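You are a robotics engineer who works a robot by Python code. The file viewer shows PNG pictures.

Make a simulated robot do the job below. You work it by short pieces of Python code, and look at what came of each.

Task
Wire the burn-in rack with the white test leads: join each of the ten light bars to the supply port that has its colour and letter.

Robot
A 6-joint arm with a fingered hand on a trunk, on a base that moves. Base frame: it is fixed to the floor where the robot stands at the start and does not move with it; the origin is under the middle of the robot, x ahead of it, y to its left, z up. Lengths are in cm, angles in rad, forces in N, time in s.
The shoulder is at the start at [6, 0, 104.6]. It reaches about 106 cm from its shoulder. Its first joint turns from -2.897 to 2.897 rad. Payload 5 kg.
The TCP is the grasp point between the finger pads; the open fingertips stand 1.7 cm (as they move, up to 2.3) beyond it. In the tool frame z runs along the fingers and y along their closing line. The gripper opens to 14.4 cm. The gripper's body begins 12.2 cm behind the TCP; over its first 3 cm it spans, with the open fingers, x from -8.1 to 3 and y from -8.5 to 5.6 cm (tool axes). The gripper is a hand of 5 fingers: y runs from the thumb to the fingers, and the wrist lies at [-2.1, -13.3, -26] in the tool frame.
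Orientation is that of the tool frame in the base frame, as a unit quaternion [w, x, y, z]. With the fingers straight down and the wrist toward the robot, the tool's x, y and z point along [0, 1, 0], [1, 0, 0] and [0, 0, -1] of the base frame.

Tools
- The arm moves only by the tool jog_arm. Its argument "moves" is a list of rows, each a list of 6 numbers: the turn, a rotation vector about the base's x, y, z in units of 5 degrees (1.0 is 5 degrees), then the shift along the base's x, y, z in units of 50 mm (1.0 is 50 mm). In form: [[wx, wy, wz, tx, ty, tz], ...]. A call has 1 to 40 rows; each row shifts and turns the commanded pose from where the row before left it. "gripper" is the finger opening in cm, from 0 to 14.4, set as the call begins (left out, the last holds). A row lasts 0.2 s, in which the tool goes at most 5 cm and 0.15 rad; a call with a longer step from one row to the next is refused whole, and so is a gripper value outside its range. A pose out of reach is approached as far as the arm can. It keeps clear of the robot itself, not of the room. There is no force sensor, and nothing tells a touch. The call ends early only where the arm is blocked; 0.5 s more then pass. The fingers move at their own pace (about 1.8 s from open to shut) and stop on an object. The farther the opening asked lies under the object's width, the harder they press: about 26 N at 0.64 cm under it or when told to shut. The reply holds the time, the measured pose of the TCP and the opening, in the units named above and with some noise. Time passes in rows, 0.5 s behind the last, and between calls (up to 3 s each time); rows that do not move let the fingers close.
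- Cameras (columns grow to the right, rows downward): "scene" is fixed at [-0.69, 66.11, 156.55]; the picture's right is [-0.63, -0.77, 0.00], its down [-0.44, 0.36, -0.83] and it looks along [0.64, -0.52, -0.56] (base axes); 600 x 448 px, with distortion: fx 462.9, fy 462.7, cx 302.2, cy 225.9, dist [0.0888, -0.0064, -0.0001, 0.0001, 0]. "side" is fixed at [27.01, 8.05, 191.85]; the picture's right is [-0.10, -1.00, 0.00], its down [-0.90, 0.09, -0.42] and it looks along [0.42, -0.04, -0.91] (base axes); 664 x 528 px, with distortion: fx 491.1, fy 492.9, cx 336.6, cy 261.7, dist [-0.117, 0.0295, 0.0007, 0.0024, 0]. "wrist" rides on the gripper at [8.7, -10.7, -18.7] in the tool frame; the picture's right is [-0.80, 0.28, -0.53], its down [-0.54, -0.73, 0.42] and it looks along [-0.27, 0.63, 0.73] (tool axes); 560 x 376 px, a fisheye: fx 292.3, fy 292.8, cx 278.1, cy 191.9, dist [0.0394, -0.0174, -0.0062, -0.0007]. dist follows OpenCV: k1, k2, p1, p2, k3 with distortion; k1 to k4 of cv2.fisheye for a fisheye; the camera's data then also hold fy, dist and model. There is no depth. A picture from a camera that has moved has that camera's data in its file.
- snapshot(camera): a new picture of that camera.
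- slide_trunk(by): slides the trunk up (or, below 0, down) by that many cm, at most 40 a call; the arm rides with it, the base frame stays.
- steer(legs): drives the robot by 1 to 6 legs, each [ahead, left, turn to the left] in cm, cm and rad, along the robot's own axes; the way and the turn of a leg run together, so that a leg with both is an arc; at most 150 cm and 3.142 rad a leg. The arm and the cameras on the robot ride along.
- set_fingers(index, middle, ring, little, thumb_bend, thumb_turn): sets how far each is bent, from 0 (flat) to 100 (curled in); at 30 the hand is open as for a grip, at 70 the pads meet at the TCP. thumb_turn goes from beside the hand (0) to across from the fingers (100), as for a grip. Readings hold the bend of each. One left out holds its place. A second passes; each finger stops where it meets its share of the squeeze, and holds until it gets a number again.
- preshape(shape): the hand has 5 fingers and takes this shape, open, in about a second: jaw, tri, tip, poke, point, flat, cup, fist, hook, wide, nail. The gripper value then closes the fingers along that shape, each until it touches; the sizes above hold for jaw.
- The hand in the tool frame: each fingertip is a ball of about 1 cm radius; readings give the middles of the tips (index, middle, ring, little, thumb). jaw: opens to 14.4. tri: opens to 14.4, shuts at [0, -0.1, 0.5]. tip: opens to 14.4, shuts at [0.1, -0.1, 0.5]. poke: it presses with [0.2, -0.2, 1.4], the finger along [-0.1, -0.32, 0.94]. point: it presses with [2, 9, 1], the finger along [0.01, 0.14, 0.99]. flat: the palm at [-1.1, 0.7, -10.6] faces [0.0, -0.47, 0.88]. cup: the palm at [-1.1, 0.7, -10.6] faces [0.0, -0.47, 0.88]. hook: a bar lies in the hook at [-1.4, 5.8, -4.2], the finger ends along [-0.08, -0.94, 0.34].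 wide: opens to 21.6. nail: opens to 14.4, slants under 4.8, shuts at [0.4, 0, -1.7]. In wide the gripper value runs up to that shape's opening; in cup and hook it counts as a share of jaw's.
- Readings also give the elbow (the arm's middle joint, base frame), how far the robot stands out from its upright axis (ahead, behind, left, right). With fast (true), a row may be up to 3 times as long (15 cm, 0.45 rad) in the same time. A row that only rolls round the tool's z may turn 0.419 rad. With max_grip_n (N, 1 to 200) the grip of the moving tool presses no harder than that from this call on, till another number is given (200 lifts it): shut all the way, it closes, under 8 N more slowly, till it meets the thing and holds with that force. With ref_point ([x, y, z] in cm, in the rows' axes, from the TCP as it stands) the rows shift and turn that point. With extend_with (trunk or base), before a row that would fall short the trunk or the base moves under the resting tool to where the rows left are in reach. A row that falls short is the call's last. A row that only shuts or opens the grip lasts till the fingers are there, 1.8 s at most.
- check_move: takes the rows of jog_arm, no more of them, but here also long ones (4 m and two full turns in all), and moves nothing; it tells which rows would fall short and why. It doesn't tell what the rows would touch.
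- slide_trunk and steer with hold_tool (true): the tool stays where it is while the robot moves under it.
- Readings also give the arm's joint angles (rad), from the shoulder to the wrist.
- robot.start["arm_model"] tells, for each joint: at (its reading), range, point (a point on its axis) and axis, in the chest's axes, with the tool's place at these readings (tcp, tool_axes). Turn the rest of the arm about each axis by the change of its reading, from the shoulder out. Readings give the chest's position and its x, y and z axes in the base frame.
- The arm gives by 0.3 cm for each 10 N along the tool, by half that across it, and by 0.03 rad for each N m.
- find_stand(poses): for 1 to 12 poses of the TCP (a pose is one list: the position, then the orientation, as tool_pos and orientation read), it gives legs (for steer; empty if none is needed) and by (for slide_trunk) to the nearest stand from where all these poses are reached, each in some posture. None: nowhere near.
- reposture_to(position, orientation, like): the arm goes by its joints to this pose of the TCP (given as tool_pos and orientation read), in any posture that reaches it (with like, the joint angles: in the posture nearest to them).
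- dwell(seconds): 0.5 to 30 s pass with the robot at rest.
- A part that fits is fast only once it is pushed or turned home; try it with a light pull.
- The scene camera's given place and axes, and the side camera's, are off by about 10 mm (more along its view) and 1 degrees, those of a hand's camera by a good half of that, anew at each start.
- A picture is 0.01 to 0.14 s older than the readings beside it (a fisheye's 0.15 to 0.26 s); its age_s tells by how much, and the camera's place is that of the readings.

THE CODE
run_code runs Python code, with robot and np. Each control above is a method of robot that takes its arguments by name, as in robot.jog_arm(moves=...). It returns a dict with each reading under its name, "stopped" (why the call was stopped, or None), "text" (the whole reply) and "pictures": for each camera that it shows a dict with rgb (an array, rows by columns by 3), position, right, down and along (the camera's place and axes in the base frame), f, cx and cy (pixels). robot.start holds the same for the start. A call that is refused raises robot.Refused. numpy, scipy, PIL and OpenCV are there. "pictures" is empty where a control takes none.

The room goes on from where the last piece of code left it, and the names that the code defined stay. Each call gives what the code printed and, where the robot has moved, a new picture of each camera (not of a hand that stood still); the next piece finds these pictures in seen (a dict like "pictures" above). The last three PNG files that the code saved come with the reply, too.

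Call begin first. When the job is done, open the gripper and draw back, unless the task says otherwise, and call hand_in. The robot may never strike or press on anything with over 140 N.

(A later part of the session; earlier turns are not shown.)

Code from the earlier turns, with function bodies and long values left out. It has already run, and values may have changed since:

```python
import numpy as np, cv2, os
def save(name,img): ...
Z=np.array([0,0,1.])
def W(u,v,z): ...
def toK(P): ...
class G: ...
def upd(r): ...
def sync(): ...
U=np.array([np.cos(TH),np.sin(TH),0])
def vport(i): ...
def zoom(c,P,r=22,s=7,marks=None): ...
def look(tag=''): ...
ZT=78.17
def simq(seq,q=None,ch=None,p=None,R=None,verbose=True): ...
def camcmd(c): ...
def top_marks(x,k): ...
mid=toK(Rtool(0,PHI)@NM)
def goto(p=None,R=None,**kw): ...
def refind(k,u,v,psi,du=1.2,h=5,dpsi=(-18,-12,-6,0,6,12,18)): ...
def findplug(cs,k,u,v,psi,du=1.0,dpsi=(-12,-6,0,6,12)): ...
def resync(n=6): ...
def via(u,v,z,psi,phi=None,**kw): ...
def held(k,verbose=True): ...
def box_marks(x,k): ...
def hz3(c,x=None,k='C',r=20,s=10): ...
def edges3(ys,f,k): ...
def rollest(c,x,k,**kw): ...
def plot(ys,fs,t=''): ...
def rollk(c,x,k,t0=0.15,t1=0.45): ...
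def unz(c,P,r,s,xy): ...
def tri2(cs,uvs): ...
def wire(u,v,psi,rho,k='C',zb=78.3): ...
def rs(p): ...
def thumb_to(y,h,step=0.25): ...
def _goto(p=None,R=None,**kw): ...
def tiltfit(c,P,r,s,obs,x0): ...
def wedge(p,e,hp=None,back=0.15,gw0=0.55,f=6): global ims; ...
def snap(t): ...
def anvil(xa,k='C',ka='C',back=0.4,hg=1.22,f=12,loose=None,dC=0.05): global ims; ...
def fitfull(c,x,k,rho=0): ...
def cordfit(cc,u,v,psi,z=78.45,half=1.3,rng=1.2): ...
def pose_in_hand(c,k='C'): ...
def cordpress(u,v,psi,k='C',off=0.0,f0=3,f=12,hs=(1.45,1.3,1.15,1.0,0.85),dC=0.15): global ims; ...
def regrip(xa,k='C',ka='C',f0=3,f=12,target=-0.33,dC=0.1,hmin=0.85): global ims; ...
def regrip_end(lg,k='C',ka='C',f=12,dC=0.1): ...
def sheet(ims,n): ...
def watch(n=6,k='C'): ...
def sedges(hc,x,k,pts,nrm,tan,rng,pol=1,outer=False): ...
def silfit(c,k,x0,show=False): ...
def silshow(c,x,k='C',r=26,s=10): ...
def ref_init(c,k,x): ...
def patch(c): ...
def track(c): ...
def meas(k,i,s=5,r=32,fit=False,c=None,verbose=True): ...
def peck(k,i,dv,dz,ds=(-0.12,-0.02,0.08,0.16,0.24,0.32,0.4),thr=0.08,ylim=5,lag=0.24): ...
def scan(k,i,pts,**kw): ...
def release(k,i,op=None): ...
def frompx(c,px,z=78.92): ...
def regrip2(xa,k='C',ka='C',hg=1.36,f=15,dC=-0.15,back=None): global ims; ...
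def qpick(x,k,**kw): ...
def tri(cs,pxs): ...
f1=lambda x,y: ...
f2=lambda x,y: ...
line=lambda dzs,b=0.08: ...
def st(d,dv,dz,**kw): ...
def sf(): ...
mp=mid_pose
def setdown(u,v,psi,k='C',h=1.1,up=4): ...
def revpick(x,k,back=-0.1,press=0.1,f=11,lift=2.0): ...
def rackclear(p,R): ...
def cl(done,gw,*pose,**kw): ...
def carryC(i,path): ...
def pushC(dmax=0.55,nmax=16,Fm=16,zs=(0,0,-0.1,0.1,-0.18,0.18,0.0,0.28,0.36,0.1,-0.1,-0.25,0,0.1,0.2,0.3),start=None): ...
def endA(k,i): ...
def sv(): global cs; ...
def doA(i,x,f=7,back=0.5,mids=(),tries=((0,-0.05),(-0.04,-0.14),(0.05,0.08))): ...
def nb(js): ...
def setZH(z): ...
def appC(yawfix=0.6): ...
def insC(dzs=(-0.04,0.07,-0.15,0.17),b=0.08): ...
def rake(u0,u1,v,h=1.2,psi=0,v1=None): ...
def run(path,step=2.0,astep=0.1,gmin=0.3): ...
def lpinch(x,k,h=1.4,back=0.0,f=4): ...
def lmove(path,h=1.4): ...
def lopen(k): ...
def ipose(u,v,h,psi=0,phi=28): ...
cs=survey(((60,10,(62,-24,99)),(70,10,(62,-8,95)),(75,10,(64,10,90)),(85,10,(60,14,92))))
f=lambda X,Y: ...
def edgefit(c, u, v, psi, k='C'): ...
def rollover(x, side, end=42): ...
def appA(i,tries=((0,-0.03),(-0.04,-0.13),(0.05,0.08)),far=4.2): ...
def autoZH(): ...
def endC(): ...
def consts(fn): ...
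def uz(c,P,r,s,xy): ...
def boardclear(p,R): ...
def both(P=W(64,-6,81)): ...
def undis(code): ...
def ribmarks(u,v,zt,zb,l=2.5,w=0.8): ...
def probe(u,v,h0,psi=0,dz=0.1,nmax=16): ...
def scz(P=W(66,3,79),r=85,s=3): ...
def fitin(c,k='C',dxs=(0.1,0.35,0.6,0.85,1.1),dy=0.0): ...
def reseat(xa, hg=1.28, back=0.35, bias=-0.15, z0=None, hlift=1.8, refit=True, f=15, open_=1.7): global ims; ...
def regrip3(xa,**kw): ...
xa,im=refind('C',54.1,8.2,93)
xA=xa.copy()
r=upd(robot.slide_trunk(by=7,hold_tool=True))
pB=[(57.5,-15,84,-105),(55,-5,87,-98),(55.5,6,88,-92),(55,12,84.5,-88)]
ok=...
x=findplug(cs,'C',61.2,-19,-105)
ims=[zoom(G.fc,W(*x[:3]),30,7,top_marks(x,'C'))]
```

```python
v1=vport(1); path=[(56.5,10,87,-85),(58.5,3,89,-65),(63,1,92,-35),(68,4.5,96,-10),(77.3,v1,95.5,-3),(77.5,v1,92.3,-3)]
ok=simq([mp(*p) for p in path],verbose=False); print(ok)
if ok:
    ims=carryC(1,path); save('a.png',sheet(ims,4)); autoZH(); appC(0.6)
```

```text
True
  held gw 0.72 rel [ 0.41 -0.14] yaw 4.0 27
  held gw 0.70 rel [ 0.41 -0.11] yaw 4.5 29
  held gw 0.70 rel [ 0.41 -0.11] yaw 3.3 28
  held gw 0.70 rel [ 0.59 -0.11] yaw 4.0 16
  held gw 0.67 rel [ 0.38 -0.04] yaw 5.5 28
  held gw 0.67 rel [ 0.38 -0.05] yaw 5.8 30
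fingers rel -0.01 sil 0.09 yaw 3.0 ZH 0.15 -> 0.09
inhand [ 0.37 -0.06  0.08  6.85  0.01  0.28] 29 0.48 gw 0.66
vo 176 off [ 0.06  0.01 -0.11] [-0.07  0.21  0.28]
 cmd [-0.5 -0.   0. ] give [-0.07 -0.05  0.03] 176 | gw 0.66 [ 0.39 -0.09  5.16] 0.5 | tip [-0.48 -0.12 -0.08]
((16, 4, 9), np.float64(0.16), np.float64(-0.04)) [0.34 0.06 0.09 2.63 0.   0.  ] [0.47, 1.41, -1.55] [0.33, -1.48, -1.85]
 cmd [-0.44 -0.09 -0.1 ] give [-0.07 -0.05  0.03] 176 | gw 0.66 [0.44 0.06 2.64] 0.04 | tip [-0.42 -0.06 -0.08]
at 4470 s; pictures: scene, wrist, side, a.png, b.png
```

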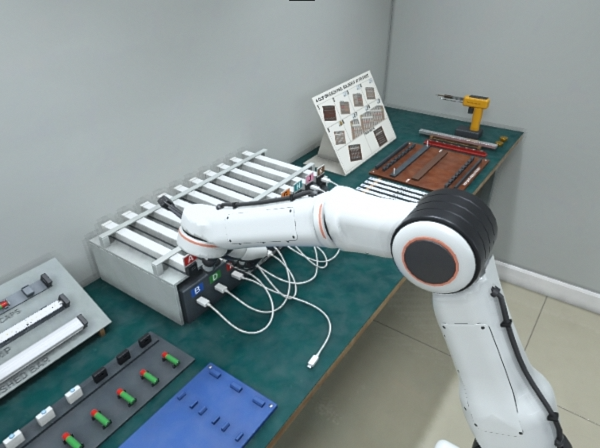

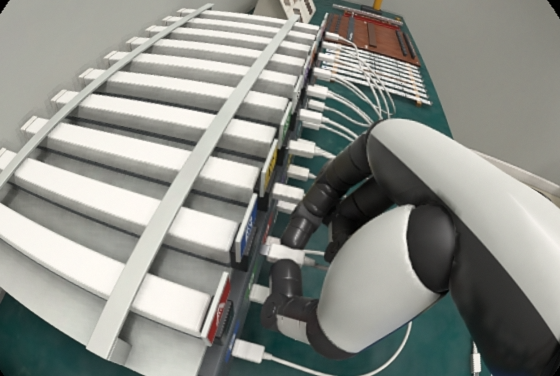

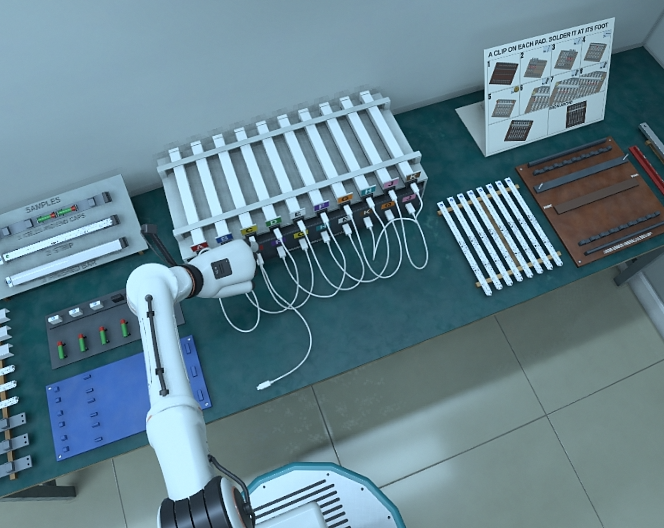

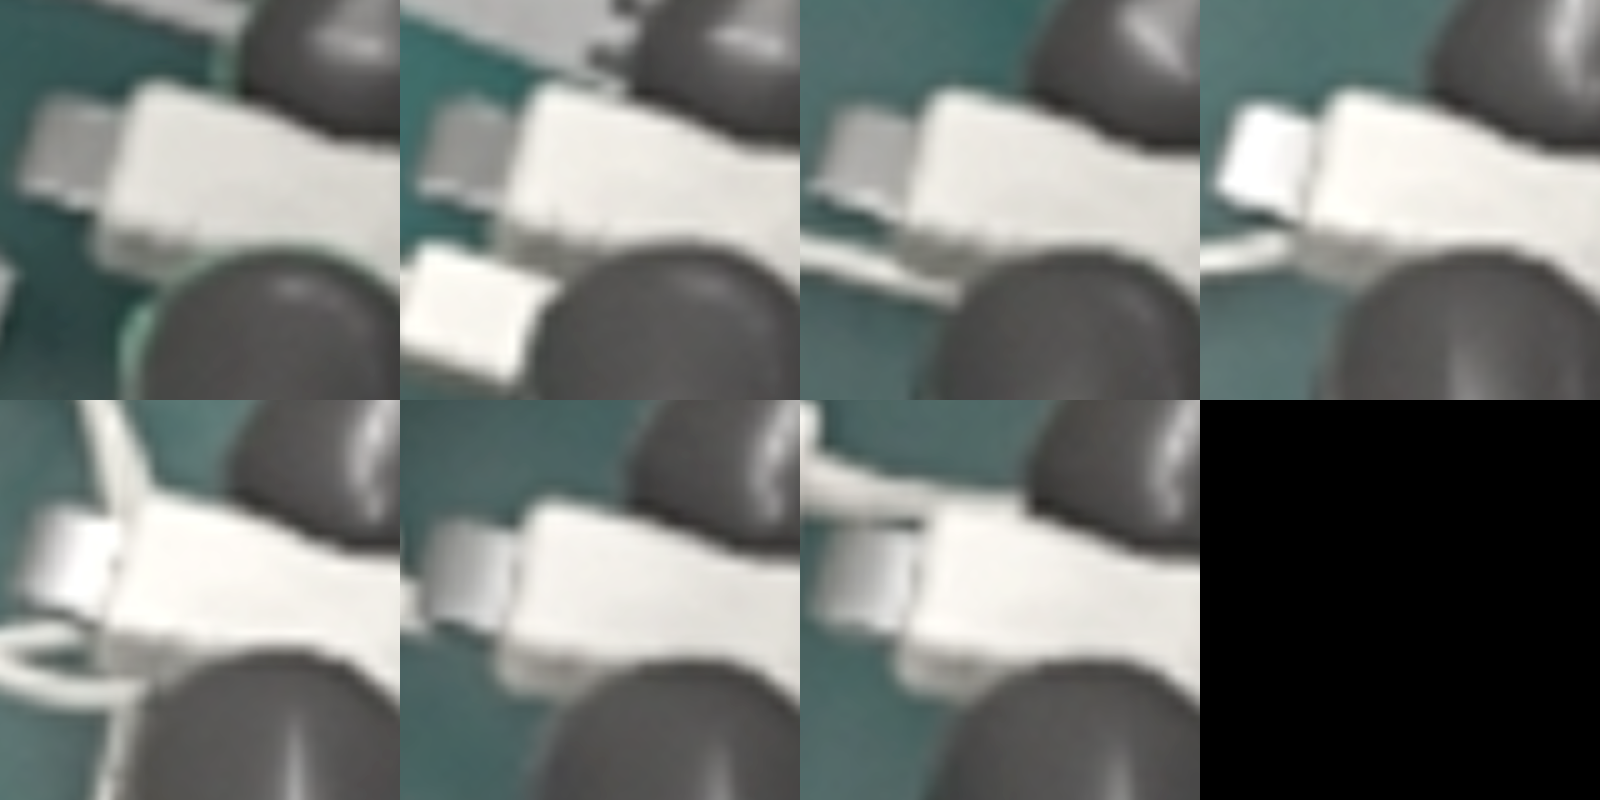

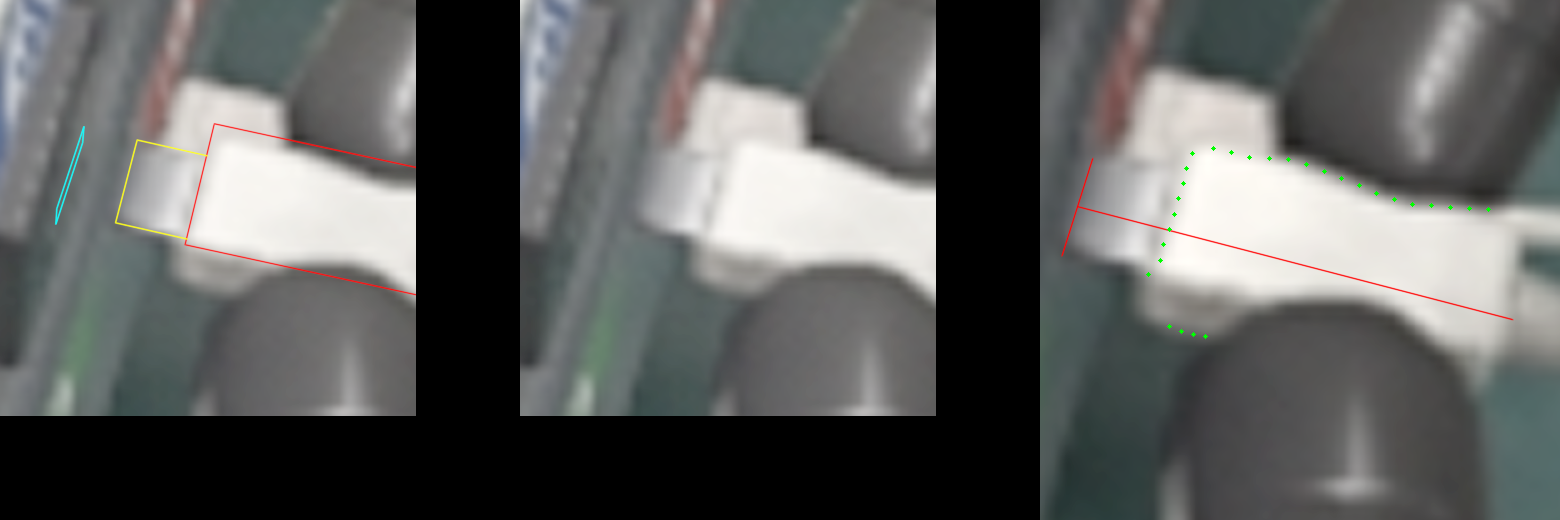

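```python
d=insC(); print(d)
```

```text
peck 0.06 -0.04 hand [0.42 0.03 3.58] -0.12:(-0.15 -0.01 -0.01 y-0.3 g-0.06) -0.02:(-0.08 -0.01 -0.02 y-0.7 g-0.11) 0.08:(0.04 0.03 0.01 y-0.6 g-0.08) 0.16:(0.06 0.05 -0.01 y-0.8 g-0.14) 0.24:(0.08 0.07 -0.01 y-0.6 g-0.19) 0.32:(0.10 0.05 -0.03 y-0.8 g-0.23) 0.40:(0.07 0.05 -0.04 y-0.3 g-0.29)
peck 0.12 0.07 hand [0.43 0.03 3.38] -0.12:(-0.17 0.10 0.11 y0.0 g-0.08) -0.02:(-0.06 0.24 0.11 y0.0 g-0.05) 0.08:(0.02 0.23 0.08 y0.0 g-0.08) 0.16:(0.05 0.21 0.08 y-0.1 g-0.12) 0.24:(0.03 0.21 0.08 y-0.5 g-0.17) 0.32:(0.07 0.20 0.07 y0.4 g-0.22)
peck 0.0 -0.15 hand [0.45 0.03 3.01] -0.12:(-0.14 -0.07 -0.14 y-0.3 g-0.03) -0.02:(-0.11 -0.14 -0.10 y-1.6 g-0.07) 0.08:(-0.04 -0.04 -0.13 y-1.8 g-0.09) 0.16:(0.05 0.04 -0.13 y-0.2 g-0.12) 0.24:(0.09 0.03 -0.18 y-0.3 g-0.14) 0.32:(0.15 -0.03 -0.23 y-2.7 g-0.18)
True
(0.40 -0.00 0.00) depth 0.21 tip(0.03 -0.19) yaw h2.9 w1.2 pos(0.40 0.04) F [11. -2.  2.] 0.69
(0.48 0.02 0.00) depth 0.24 tip(0.03 -0.16) yaw h2.9 w1.4 pos(0.40 0.05) F [13.  0.  1.] 0.71
(0.52 0.01 0.00) depth 0.27 tip(0.01 -0.20) yaw h2.9 w1.4 pos(0.40 0.04) F [14.  2.  3.] 0.71
(0.56 0.00 0.00) depth 0.29 tip(0.04 -0.19) yaw h4.6 w3.1 pos(0.37 0.05) F [13.  2.  3.] 0.7
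(0.60 0.00 0.00) depth 0.30 tip(0.04 -0.16) yaw h5.4 w3.6 pos(0.37 0.03) F [15.  4.  2.] 0.71
(0.64 0.00 0.00) depth 0.31 tip(0.06 -0.19) yaw h5.5 w3.3 pos(0.37 0.03) F [16.  4.  4.] 0.72
(0.64 0.00 -0.10) depth 0.31 tip(-0.03 -0.26) yaw h4.2 w0.8 pos(0.35 0.01) F [15.  3.  2.] 0.72
(0.68 -0.03 0.10) depth 0.29 tip(0.02 -0.14) yaw h4.8 w1.0 pos(0.33 0.01) F [18. -1.  6.] 0.72
(0.68 -0.02 -0.18) depth 0.29 tip(0.01 -0.18) yaw h5.0 w1.2 pos(0.32 0.00) F [14.  0. -4.] 0.73
(0.72 -0.02 0.18) depth 0.34 tip(0.04 -0.04) yaw h5.9 w2.1 pos(0.32 0.02) F [17.  1.  5.] 0.74
(0.72 -0.03 0.18) depth 0.34 tip(0.06 -0.01) yaw h6.7 w2.9 pos(0.32 0.01) F [16.  0.  3.] 0.74
(0.76 -0.03 0.18) depth 0.34 tip(0.07 -0.00) yaw h7.1 w3.3 pos(0.31 0.01) F [18.  0.  4.] 0.74
(0.76 -0.03 0.08) depth 0.35 tip(0.08 -0.04) yaw h7.5 w3.1 pos(0.29 -0.01) F [15. -1.  1.] 0.77
(0.80 -0.02 0.28) depth 0.37 tip(0.08 0.03) yaw h7.7 w3.1 pos(0.28 0.01) F [18.  2.  6.] 0.76
(0.80 -0.02 0.00) depth 0.35 tip(0.04 -0.08) yaw h7.5 w2.1 pos(0.26 -0.00) F [16.  3. -0.] 0.77
(0.84 -0.05 0.36) depth 0.38 tip(0.05 0.04) yaw h7.1 w1.7 pos(0.26 0.01) F [19.  1.  9.] 0.77
pp [ 0.84 -0.05  0.36 -2.83]
0.38177087561346923
at 4503 s; pictures: scene, wrist, side, a.png
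```

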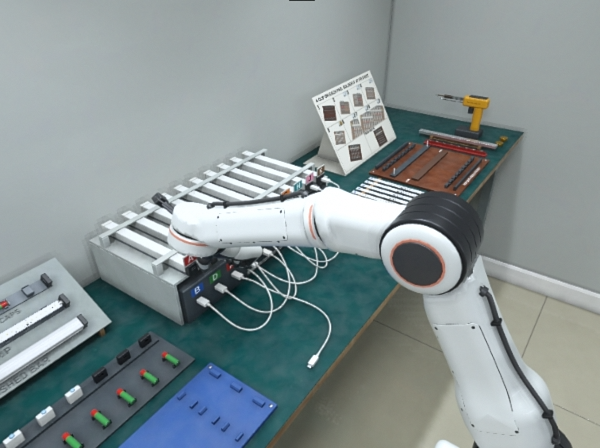

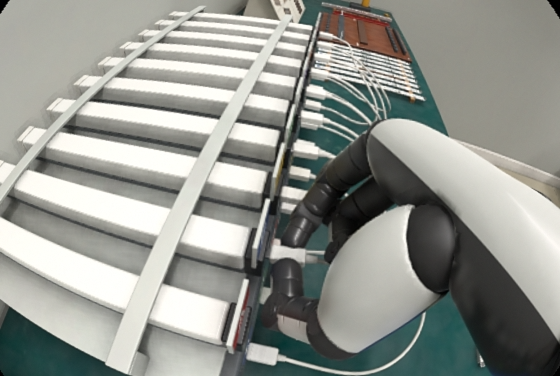

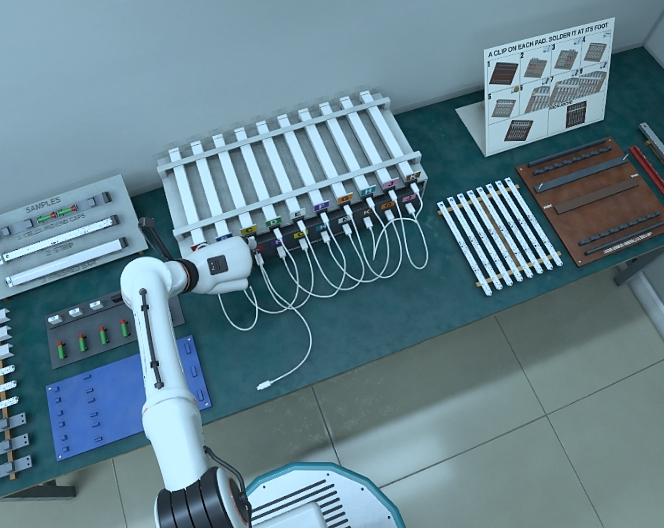

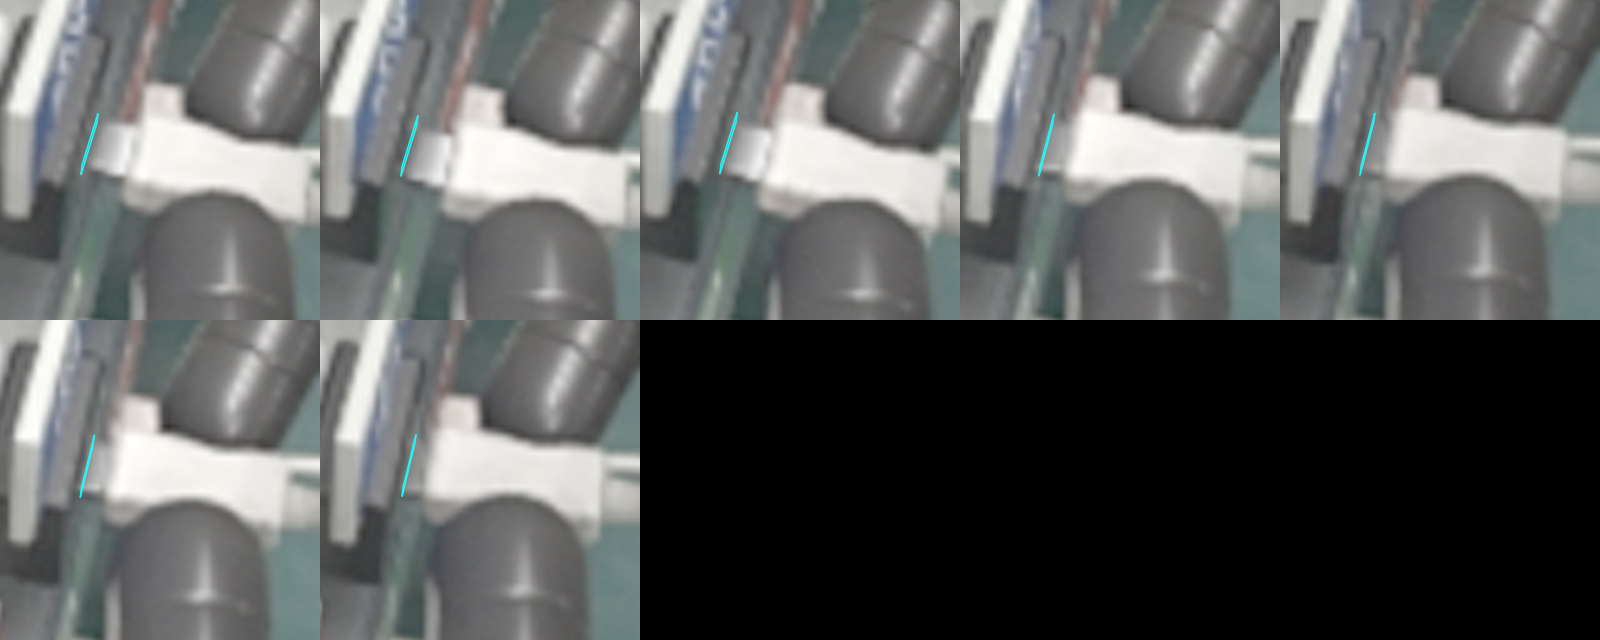

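```python
ims=[]
for d,dz in ((0.72,0.15),(0.66,0.0),(0.66,-0.15),(0.72,-0.28),(0.78,-0.34),(0.82,-0.42)):
    ims.append(st(d,-0.05,dz,yaw=-2.8)); G.pp=(d,-0.05,dz,-2.8)
    if G.m['depth']>0.52: break
save('a.png',sheet(ims,5))
```

```text
(0.72 -0.05 0.15) depth 0.36 tip(0.05 -0.02) yaw h7.2 w1.8 pos(0.26 0.01) F [12.  1.  2.] 0.77
(0.66 -0.05 0.00) depth 0.34 tip(0.10 -0.07) yaw h7.8 w2.4 pos(0.26 -0.00) F [ 8. -2. -3.] 0.78
(0.66 -0.05 -0.15) depth 0.34 tip(0.06 -0.21) yaw h7.8 w2.4 pos(0.27 -0.01) F [ 8.  1. -3.] 0.77
(0.72 -0.05 -0.28) depth 0.39 tip(-0.11 -0.30) yaw h3.4 w-2.0 pos(0.29 -0.04) F [ 9. -1. -4.] 0.79
(0.78 -0.05 -0.34) depth 0.39 tip(-0.09 -0.33) yaw h3.4 w-2.1 pos(0.29 -0.04) F [12. -3. -5.] 0.79
(0.82 -0.05 -0.42) depth 0.40 tip(-0.09 -0.37) yaw h3.5 w-2.0 pos(0.28 -0.05) F [13. -3. -6.] 0.8
at 4507 s; pictures: scene, wrist, side, a.png
```

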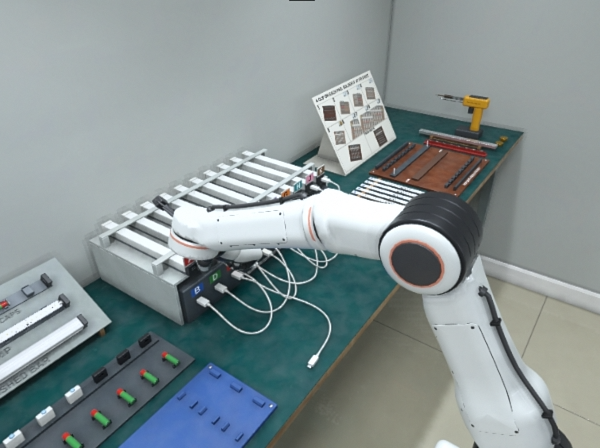

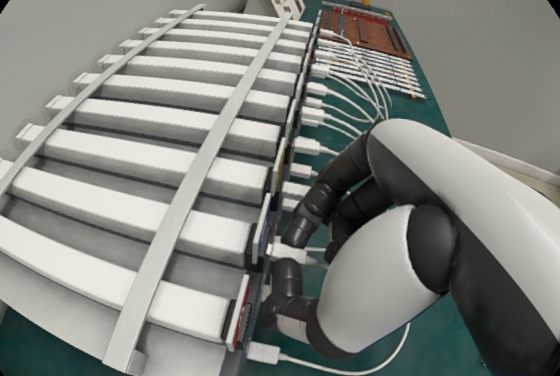

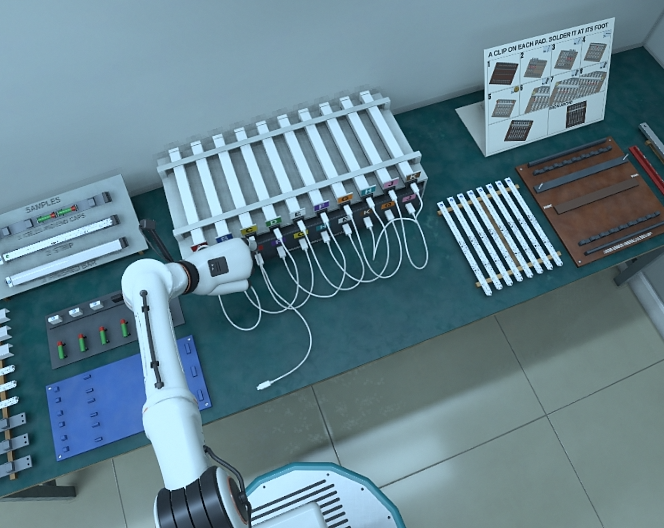

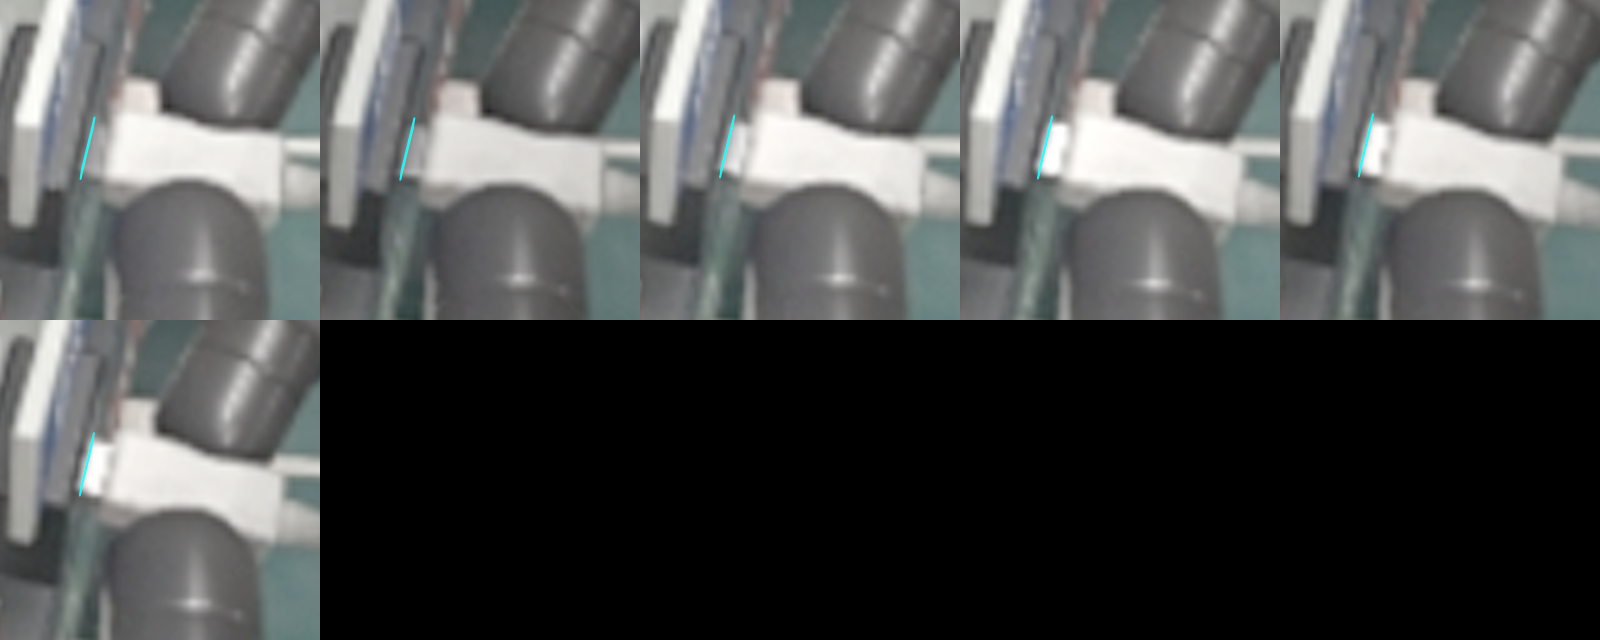

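```python
ims=[]
for d,dz,ro in ((0.76,-0.2,-2),(0.8,-0.12,-4),(0.84,-0.12,-6),(0.86,-0.2,-6),(0.86,-0.05,-3),(0.86,-0.1,0),(0.86,-0.15,3)):
    print(ro,end=' '); ims.append(st(d,-0.05,dz,yaw=-2.8,roll=ro)); G.pp=(d,-0.05,dz,-2.8); G.ro=ro
    if G.m['depth']>0.52 or G.m['x'][0]-mid[0]<0.05: break
save('a.png',sheet(ims,5))
```

```text
-2 (0.76 -0.05 -0.20) depth 0.43 tip(-0.16 -0.27) yaw h3.1 w-2.3 pos(0.28 -0.04) F [10.  1. -3.] 0.79
-4 (0.80 -0.05 -0.12) depth 0.43 tip(-0.17 -0.21) yaw h2.5 w-2.9 pos(0.29 -0.03) F [12.  0. -1.] 0.79
-6 (0.84 -0.05 -0.12) depth 0.50 tip(-0.07 -0.19) yaw h6.0 w0.7 pos(0.32 -0.03) F [12.  1. -2.] 0.79
-6 (0.86 -0.05 -0.20) depth 0.50 tip(-0.04 -0.19) yaw h6.2 w0.9 pos(0.32 -0.04) F [12. -0. -6.] 0.79
-3 (0.86 -0.05 -0.05) depth 0.52 tip(-0.06 -0.16) yaw h5.8 w0.5 pos(0.28 -0.01) F [11.  4. -1.] 0.78
0 (0.86 -0.05 -0.10) depth 0.55 tip(-0.05 -0.17) yaw h5.3 w-0.1 pos(0.29 -0.02) F [ 8.  2. -3.] 0.75
at 4512 s; pictures: scene, wrist, side, a.png
```

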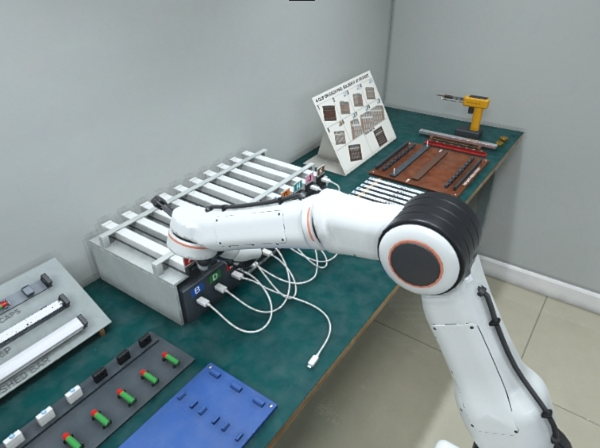

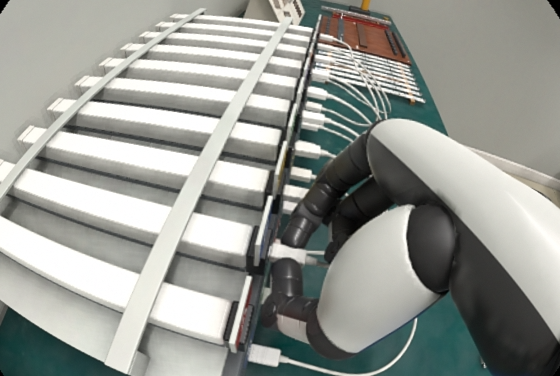

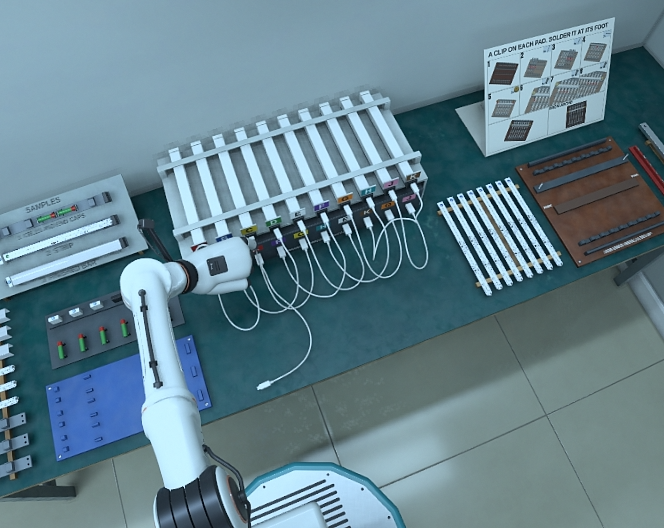

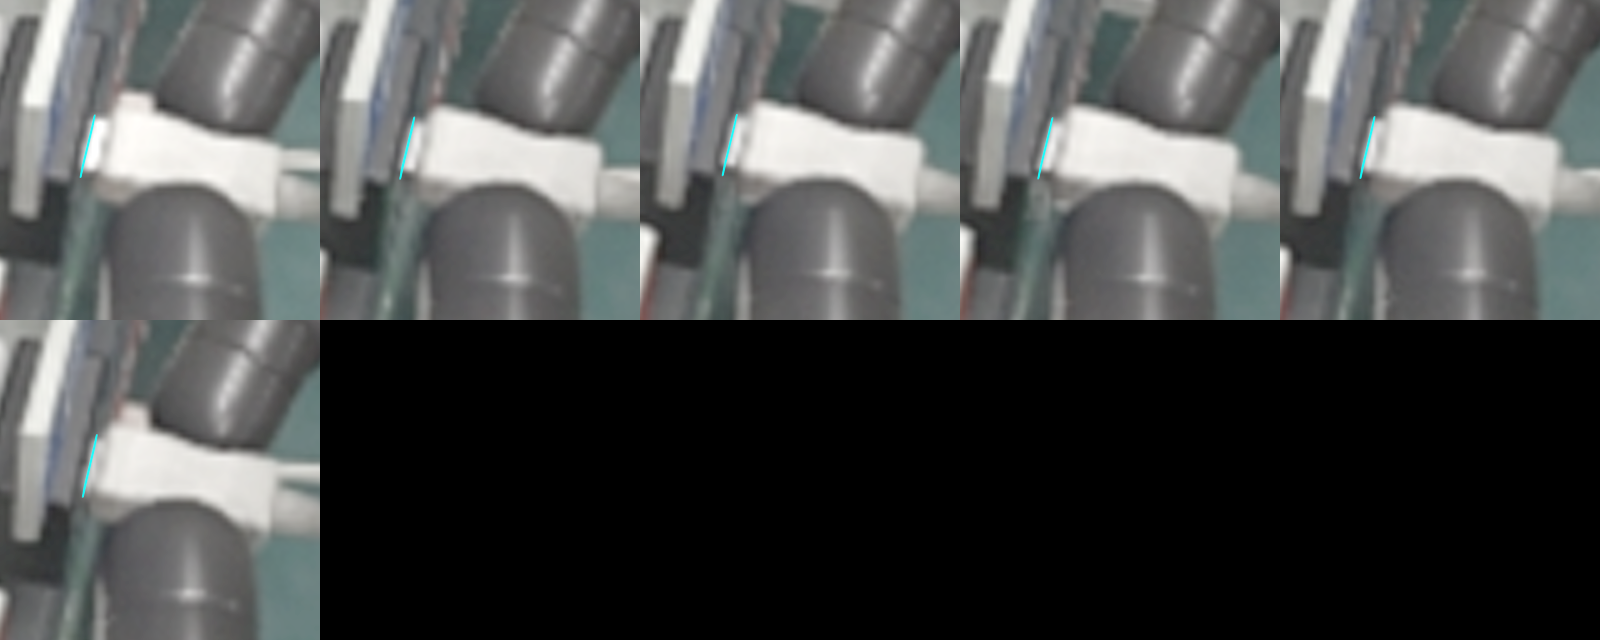

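```python
for d,dz in ((0.94,-0.1),(1.0,-0.08)):
    st(d,-0.06,dz,yaw=-2.8,roll=-1); G.pp=(d,-0.06,dz,-2.8)
    if G.m['depth']>0.62: break
ims=endC(); save('a.png',sheet(ims,5))
```

```text
(0.94 -0.06 -0.10) depth 0.57 tip(-0.06 -0.20) yaw h4.7 w-0.8 pos(0.29 -0.02) F [13. -3. -1.] 0.75
(1.00 -0.06 -0.08) depth 0.56 tip(-0.09 -0.15) yaw h4.4 w-1.0 pos(0.28 -0.01) F [16.  0. -1.] 0.75
(0.70 -0.06 -0.02) depth 0.59 tip(-0.03 -0.13) yaw h4.5 w-0.4 pos(0.28 -0.01) F [-3. -2. -4.] 0.72
released C 1 [-0.01 -0.01 -0.01 -0.75 -1.88  0.55] 39 0.35 loc 13
 gw 0.0 mid [-3.88 -0.11  0.21] off [ 0.04 -0.04 -0.  ] F [0. 0. 0.] plug [-0.03 -0.06  2.04 -2.38] 43
home [(10, -0.04, 3), (17, -0.05, 3), (25, -0.08, 2), (22, -0.05, 0), (23, -0.05, 0), (23, -0.03, 1), (23, -0.03, 2)]
 gw 1.12 mid [-4.83  0.05  2.83] off [ 0.03 -0.14 -0.11] F [0. 0. 0.] plug [-0.03  0.02  0.8  -1.37] 46
HOMED C 1 [-0.03  0.02  0.8  -1.37]
at 4530 s; pictures: scene, wrist, side, a.png
```

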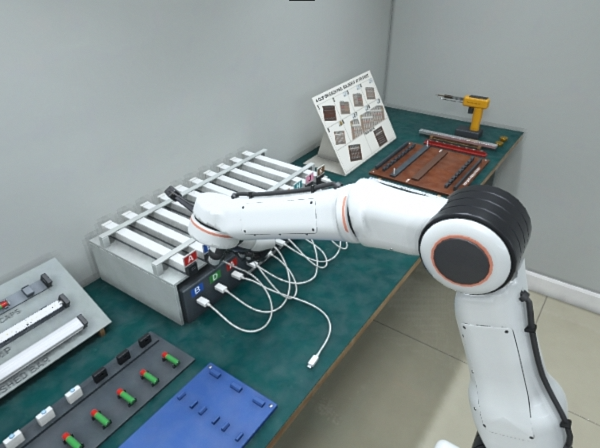

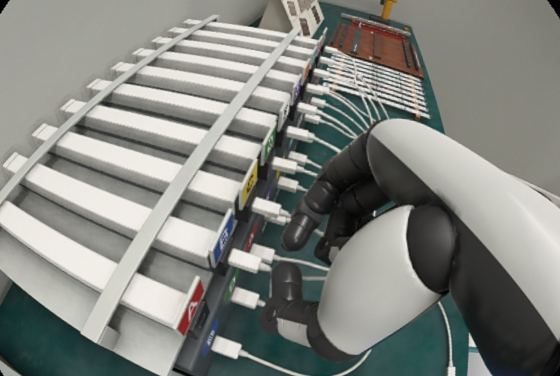

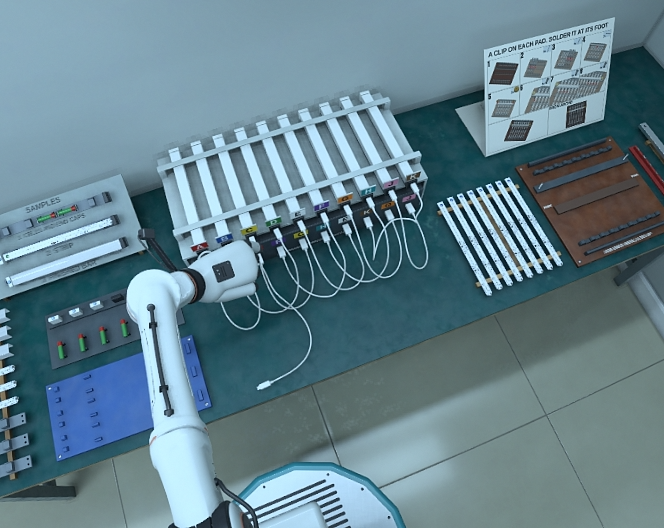

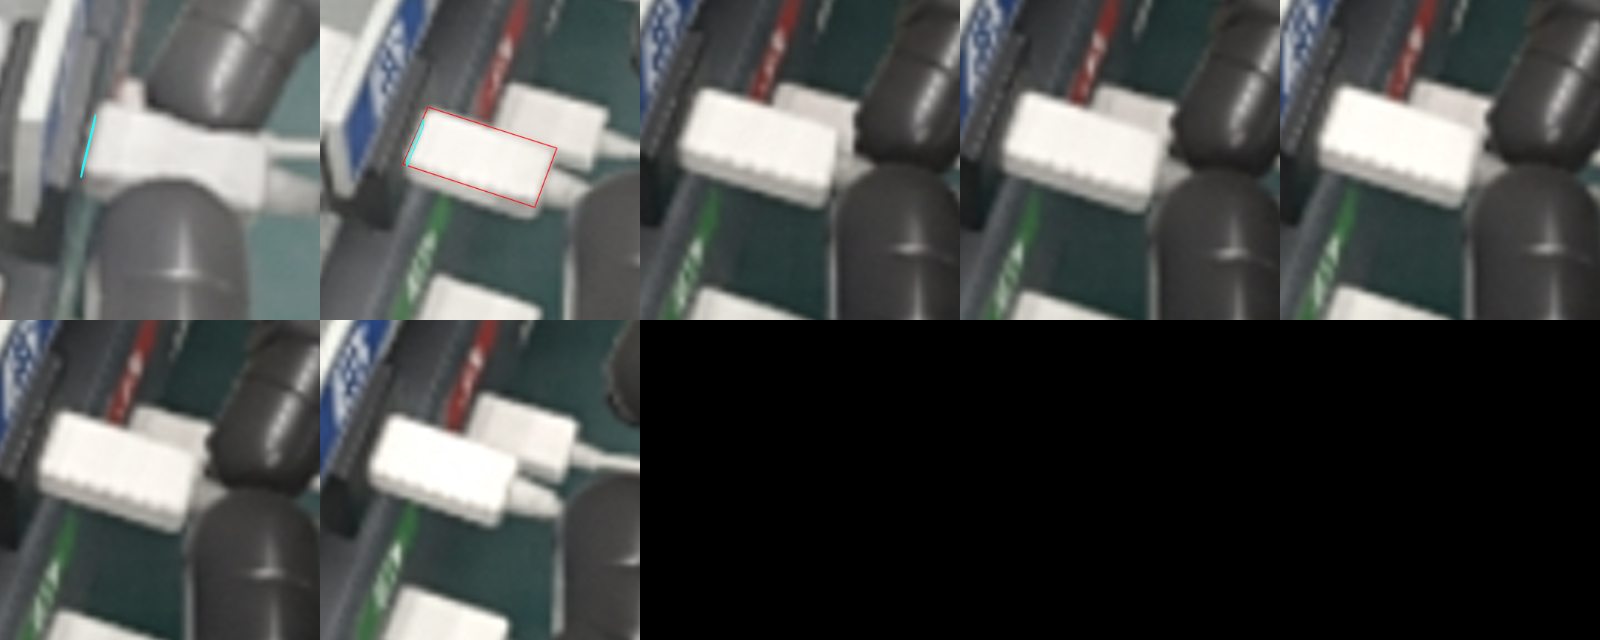

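```python
goto(G.cp+3*Z-1*U); via(68,6,101,10,grip=2.6,force=20)
r=upd(robot.slide_trunk(by=-7,hold_tool=True)); print(r['stopped'],r['trunk travel left (down, up)']); sync(); resync()
save('b.png',sv())
pA=[(56,14,83,80),(60,20,84,52),(64,22,83.5,25),(67.6,22.5,82,12)]
pU=[(66,20,87,15),(68,14,94,8),(77.3,11.5,95.5,-3),(77.5,11.5,92.3,-3)]
print(simq([mp(*p) for p in [(60,8,88,80),(52,8,83.2,93),(54,8.1,79.1,93)]+pA+[(67.8,22.6,80.2,12)]+pU]))
```

```text
None [-26.6, 32.4]
resync [0.01 0.   0.01] [-0. -0.  0.] sd [0.009 0.005 0.024]
[60.159  8.496 86.326] [ 0.592 -0.189  0.     2.178  0.618  0.988 -0.995] E 0.00 marg 0.39 q6min 0.81 wrist [ 44.619  -3.041 108.297]
[52.043  8.519 81.526] [ 0.752 -0.195  0.     2.31   0.589  1.224 -1.451] E 0.00 marg 0.26 q6min 1.05 wrist [ 39.497  -6.218 103.497]
[54.043  8.619 77.426] [ 0.713 -0.088  0.     2.32   0.699  1.11  -1.507] E 0.00 marg 0.25 q6min 1.11 wrist [41.497 -6.118 99.397]
[56.159 14.496 81.326] [ 0.495 -0.324  0.     2.425  0.748  0.825 -1.   ] E 0.00 marg 0.14 q6min 0.82 wrist [ 40.619   2.959 103.297]
[60.373 20.364 82.326] [-0.013 -0.424  0.     2.475 -0.417  0.374  1.037] E 0.00 marg 0.08 q6min 0.35 wrist [ 41.236  17.472 104.297]
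[64.497 22.155 81.826] [-0.329 -0.197  0.     2.303 -1.202  0.886  2.06 ] E 0.00 marg 0.11 q6min 0.45 wrist [ 46.133  28.266 103.797]
[68.119 22.539 80.326] [-0.383  0.011  0.     2.132 -1.264  1.098  2.217] E 0.00 marg 0.31 q6min 0.96 wrist [ 51.601  32.625 102.297]
[68.319 22.639 78.526] [-0.383  0.042  0.     2.146 -1.282  1.067  2.274] E 0.00 marg 0.42 q6min 1.07 wrist [ 51.801  32.725 100.497]
[66.517 20.066 85.326] [-0.323 -0.138  0.     2.155 -1.199  1.093  2.021] E 0.00 marg 0.41 q6min 1.07 wrist [ 49.493  29.274 107.297]
[68.521 14.003 92.326] [-0.199 -0.135  0.     1.976 -1.156  1.231  1.815] E 0.00 marg 0.45 q6min 1.13 wrist [ 52.746  25.216 114.297]
[77.812 11.403 93.826] [-0.152  0.181  0.     1.586 -1.21   1.421  1.798] E 0.00 marg 0.68 q6min 1.27 wrist [ 64.467  25.421 115.797]
[78.012 11.403 90.626] [-0.151  0.199  0.     1.642 -1.209  1.357  1.878] E 0.00 marg 0.92 q6min 1.36 wrist [ 64.667  25.421 112.597]
True
at 4543 s; pictures: scene, wrist, side, b.png
```

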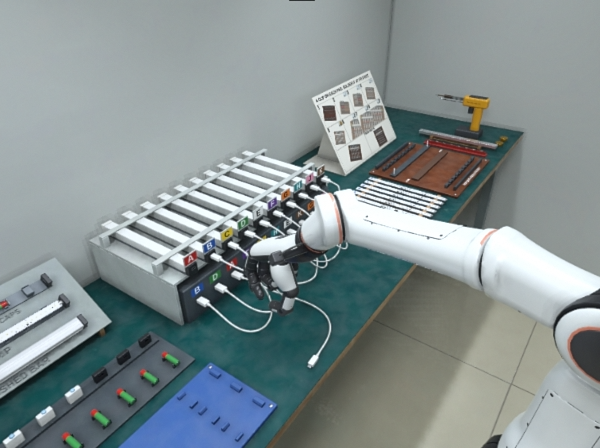

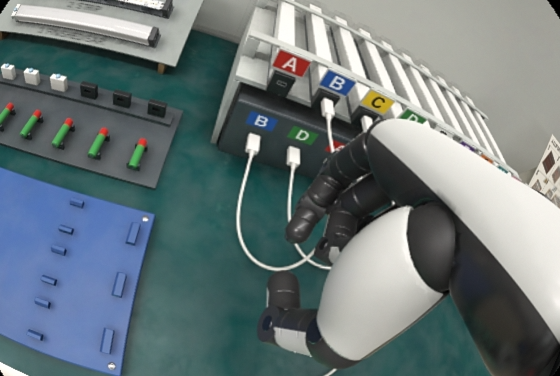

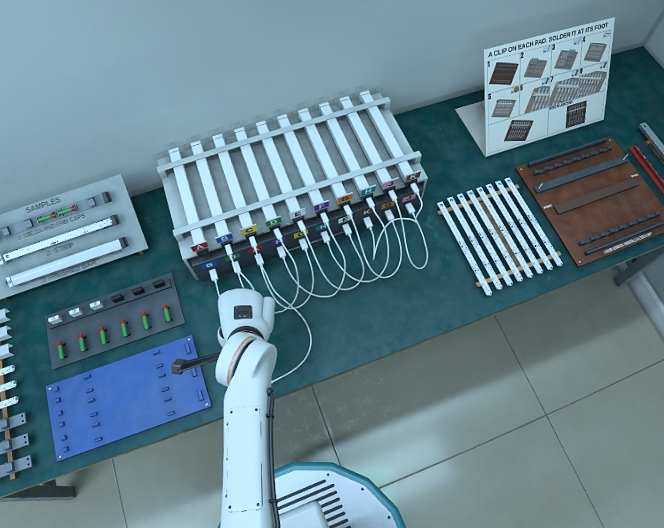

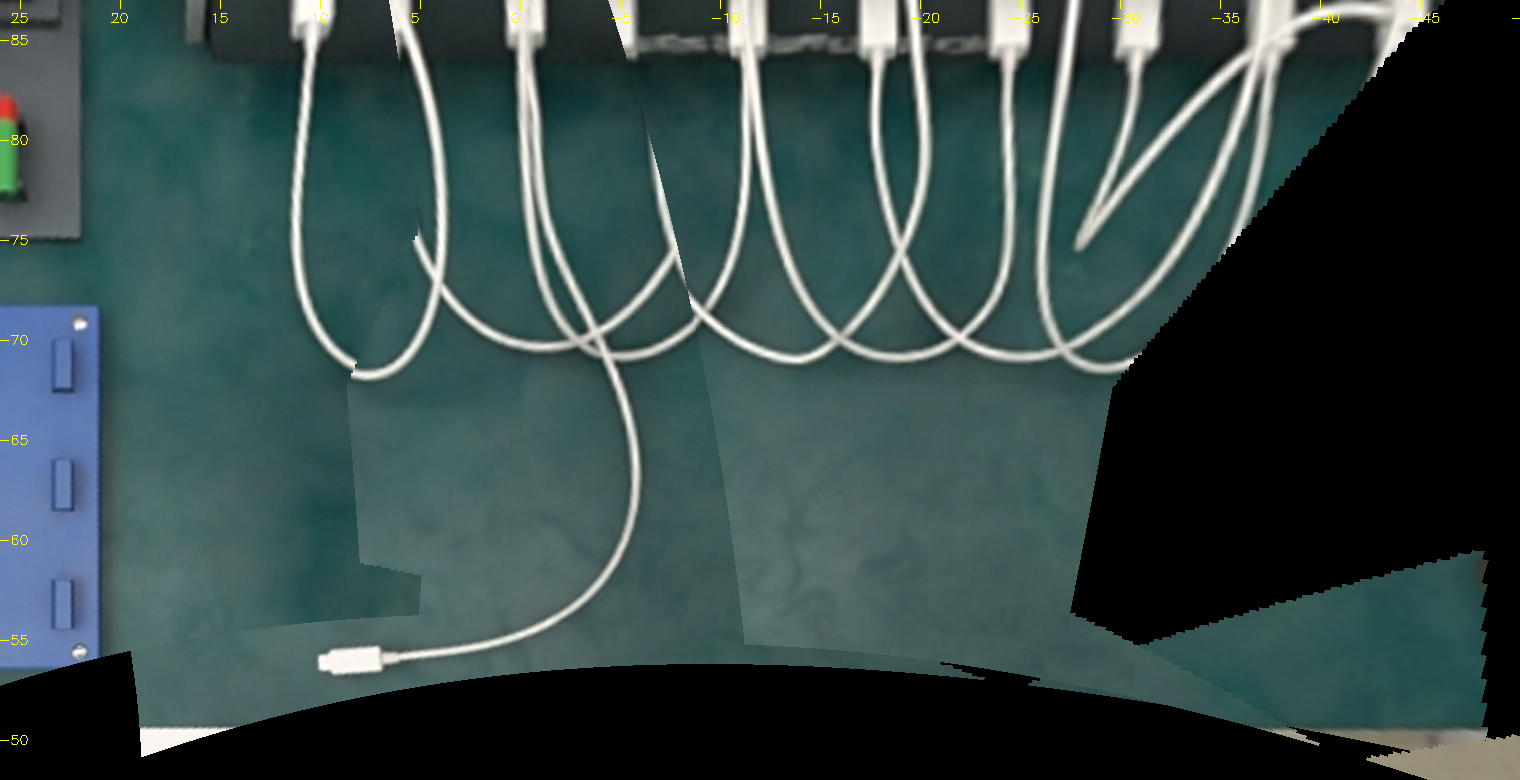

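```python
via(60,8,88,80); x,im=refind('C',54,8.2,93); ims=[im]
c=qpick(x,'C',back=0.3,lift=2.2); ims.append(cv2.resize(hz3(c),(420,420)))
ok=run([(56.5,14,83,82),(60.5,19.5,83.5,55),(64.3,21.6,82.5,25),(64.6,21.8,81.9,18)],step=1.0,astep=0.07); robot.dwell(seconds=0.5)
c=held('C'); ims.append(cv2.resize(hz3(c),(420,420))); ims.append(cv2.resize(scz(W(68,10,79),70),(420,420))); save('a.png',sheet(ims,4))
e=toK(G.p-G.cp); print(e); cc=camcmd(c)
save('b.png',zoom(cc,W(67.5,22.6,79.7),40,10,ribmarks(68.35,22.62,ZT+1.5,ZT+1.0,2.4,0.8)))
```

```text
plug C [53.84  8.06 78.62 93.96 -0.01  0.22] 43 0.18
e [ 0.07 -0.    0.06] refit [ 0.04 -0.04 -0.    0.29 -0.02  0.11] 37 0.18
  held gw 0.76 rel [0.37 0.08] yaw 2.6 24
0.65 0.58 0.51 0.51   held gw 0.51 rel [0.4  0.28] yaw 1.3 24
[-0.04   0.066 -0.046]
at 4563 s; pictures: scene, wrist, side, a.png, b.png
```

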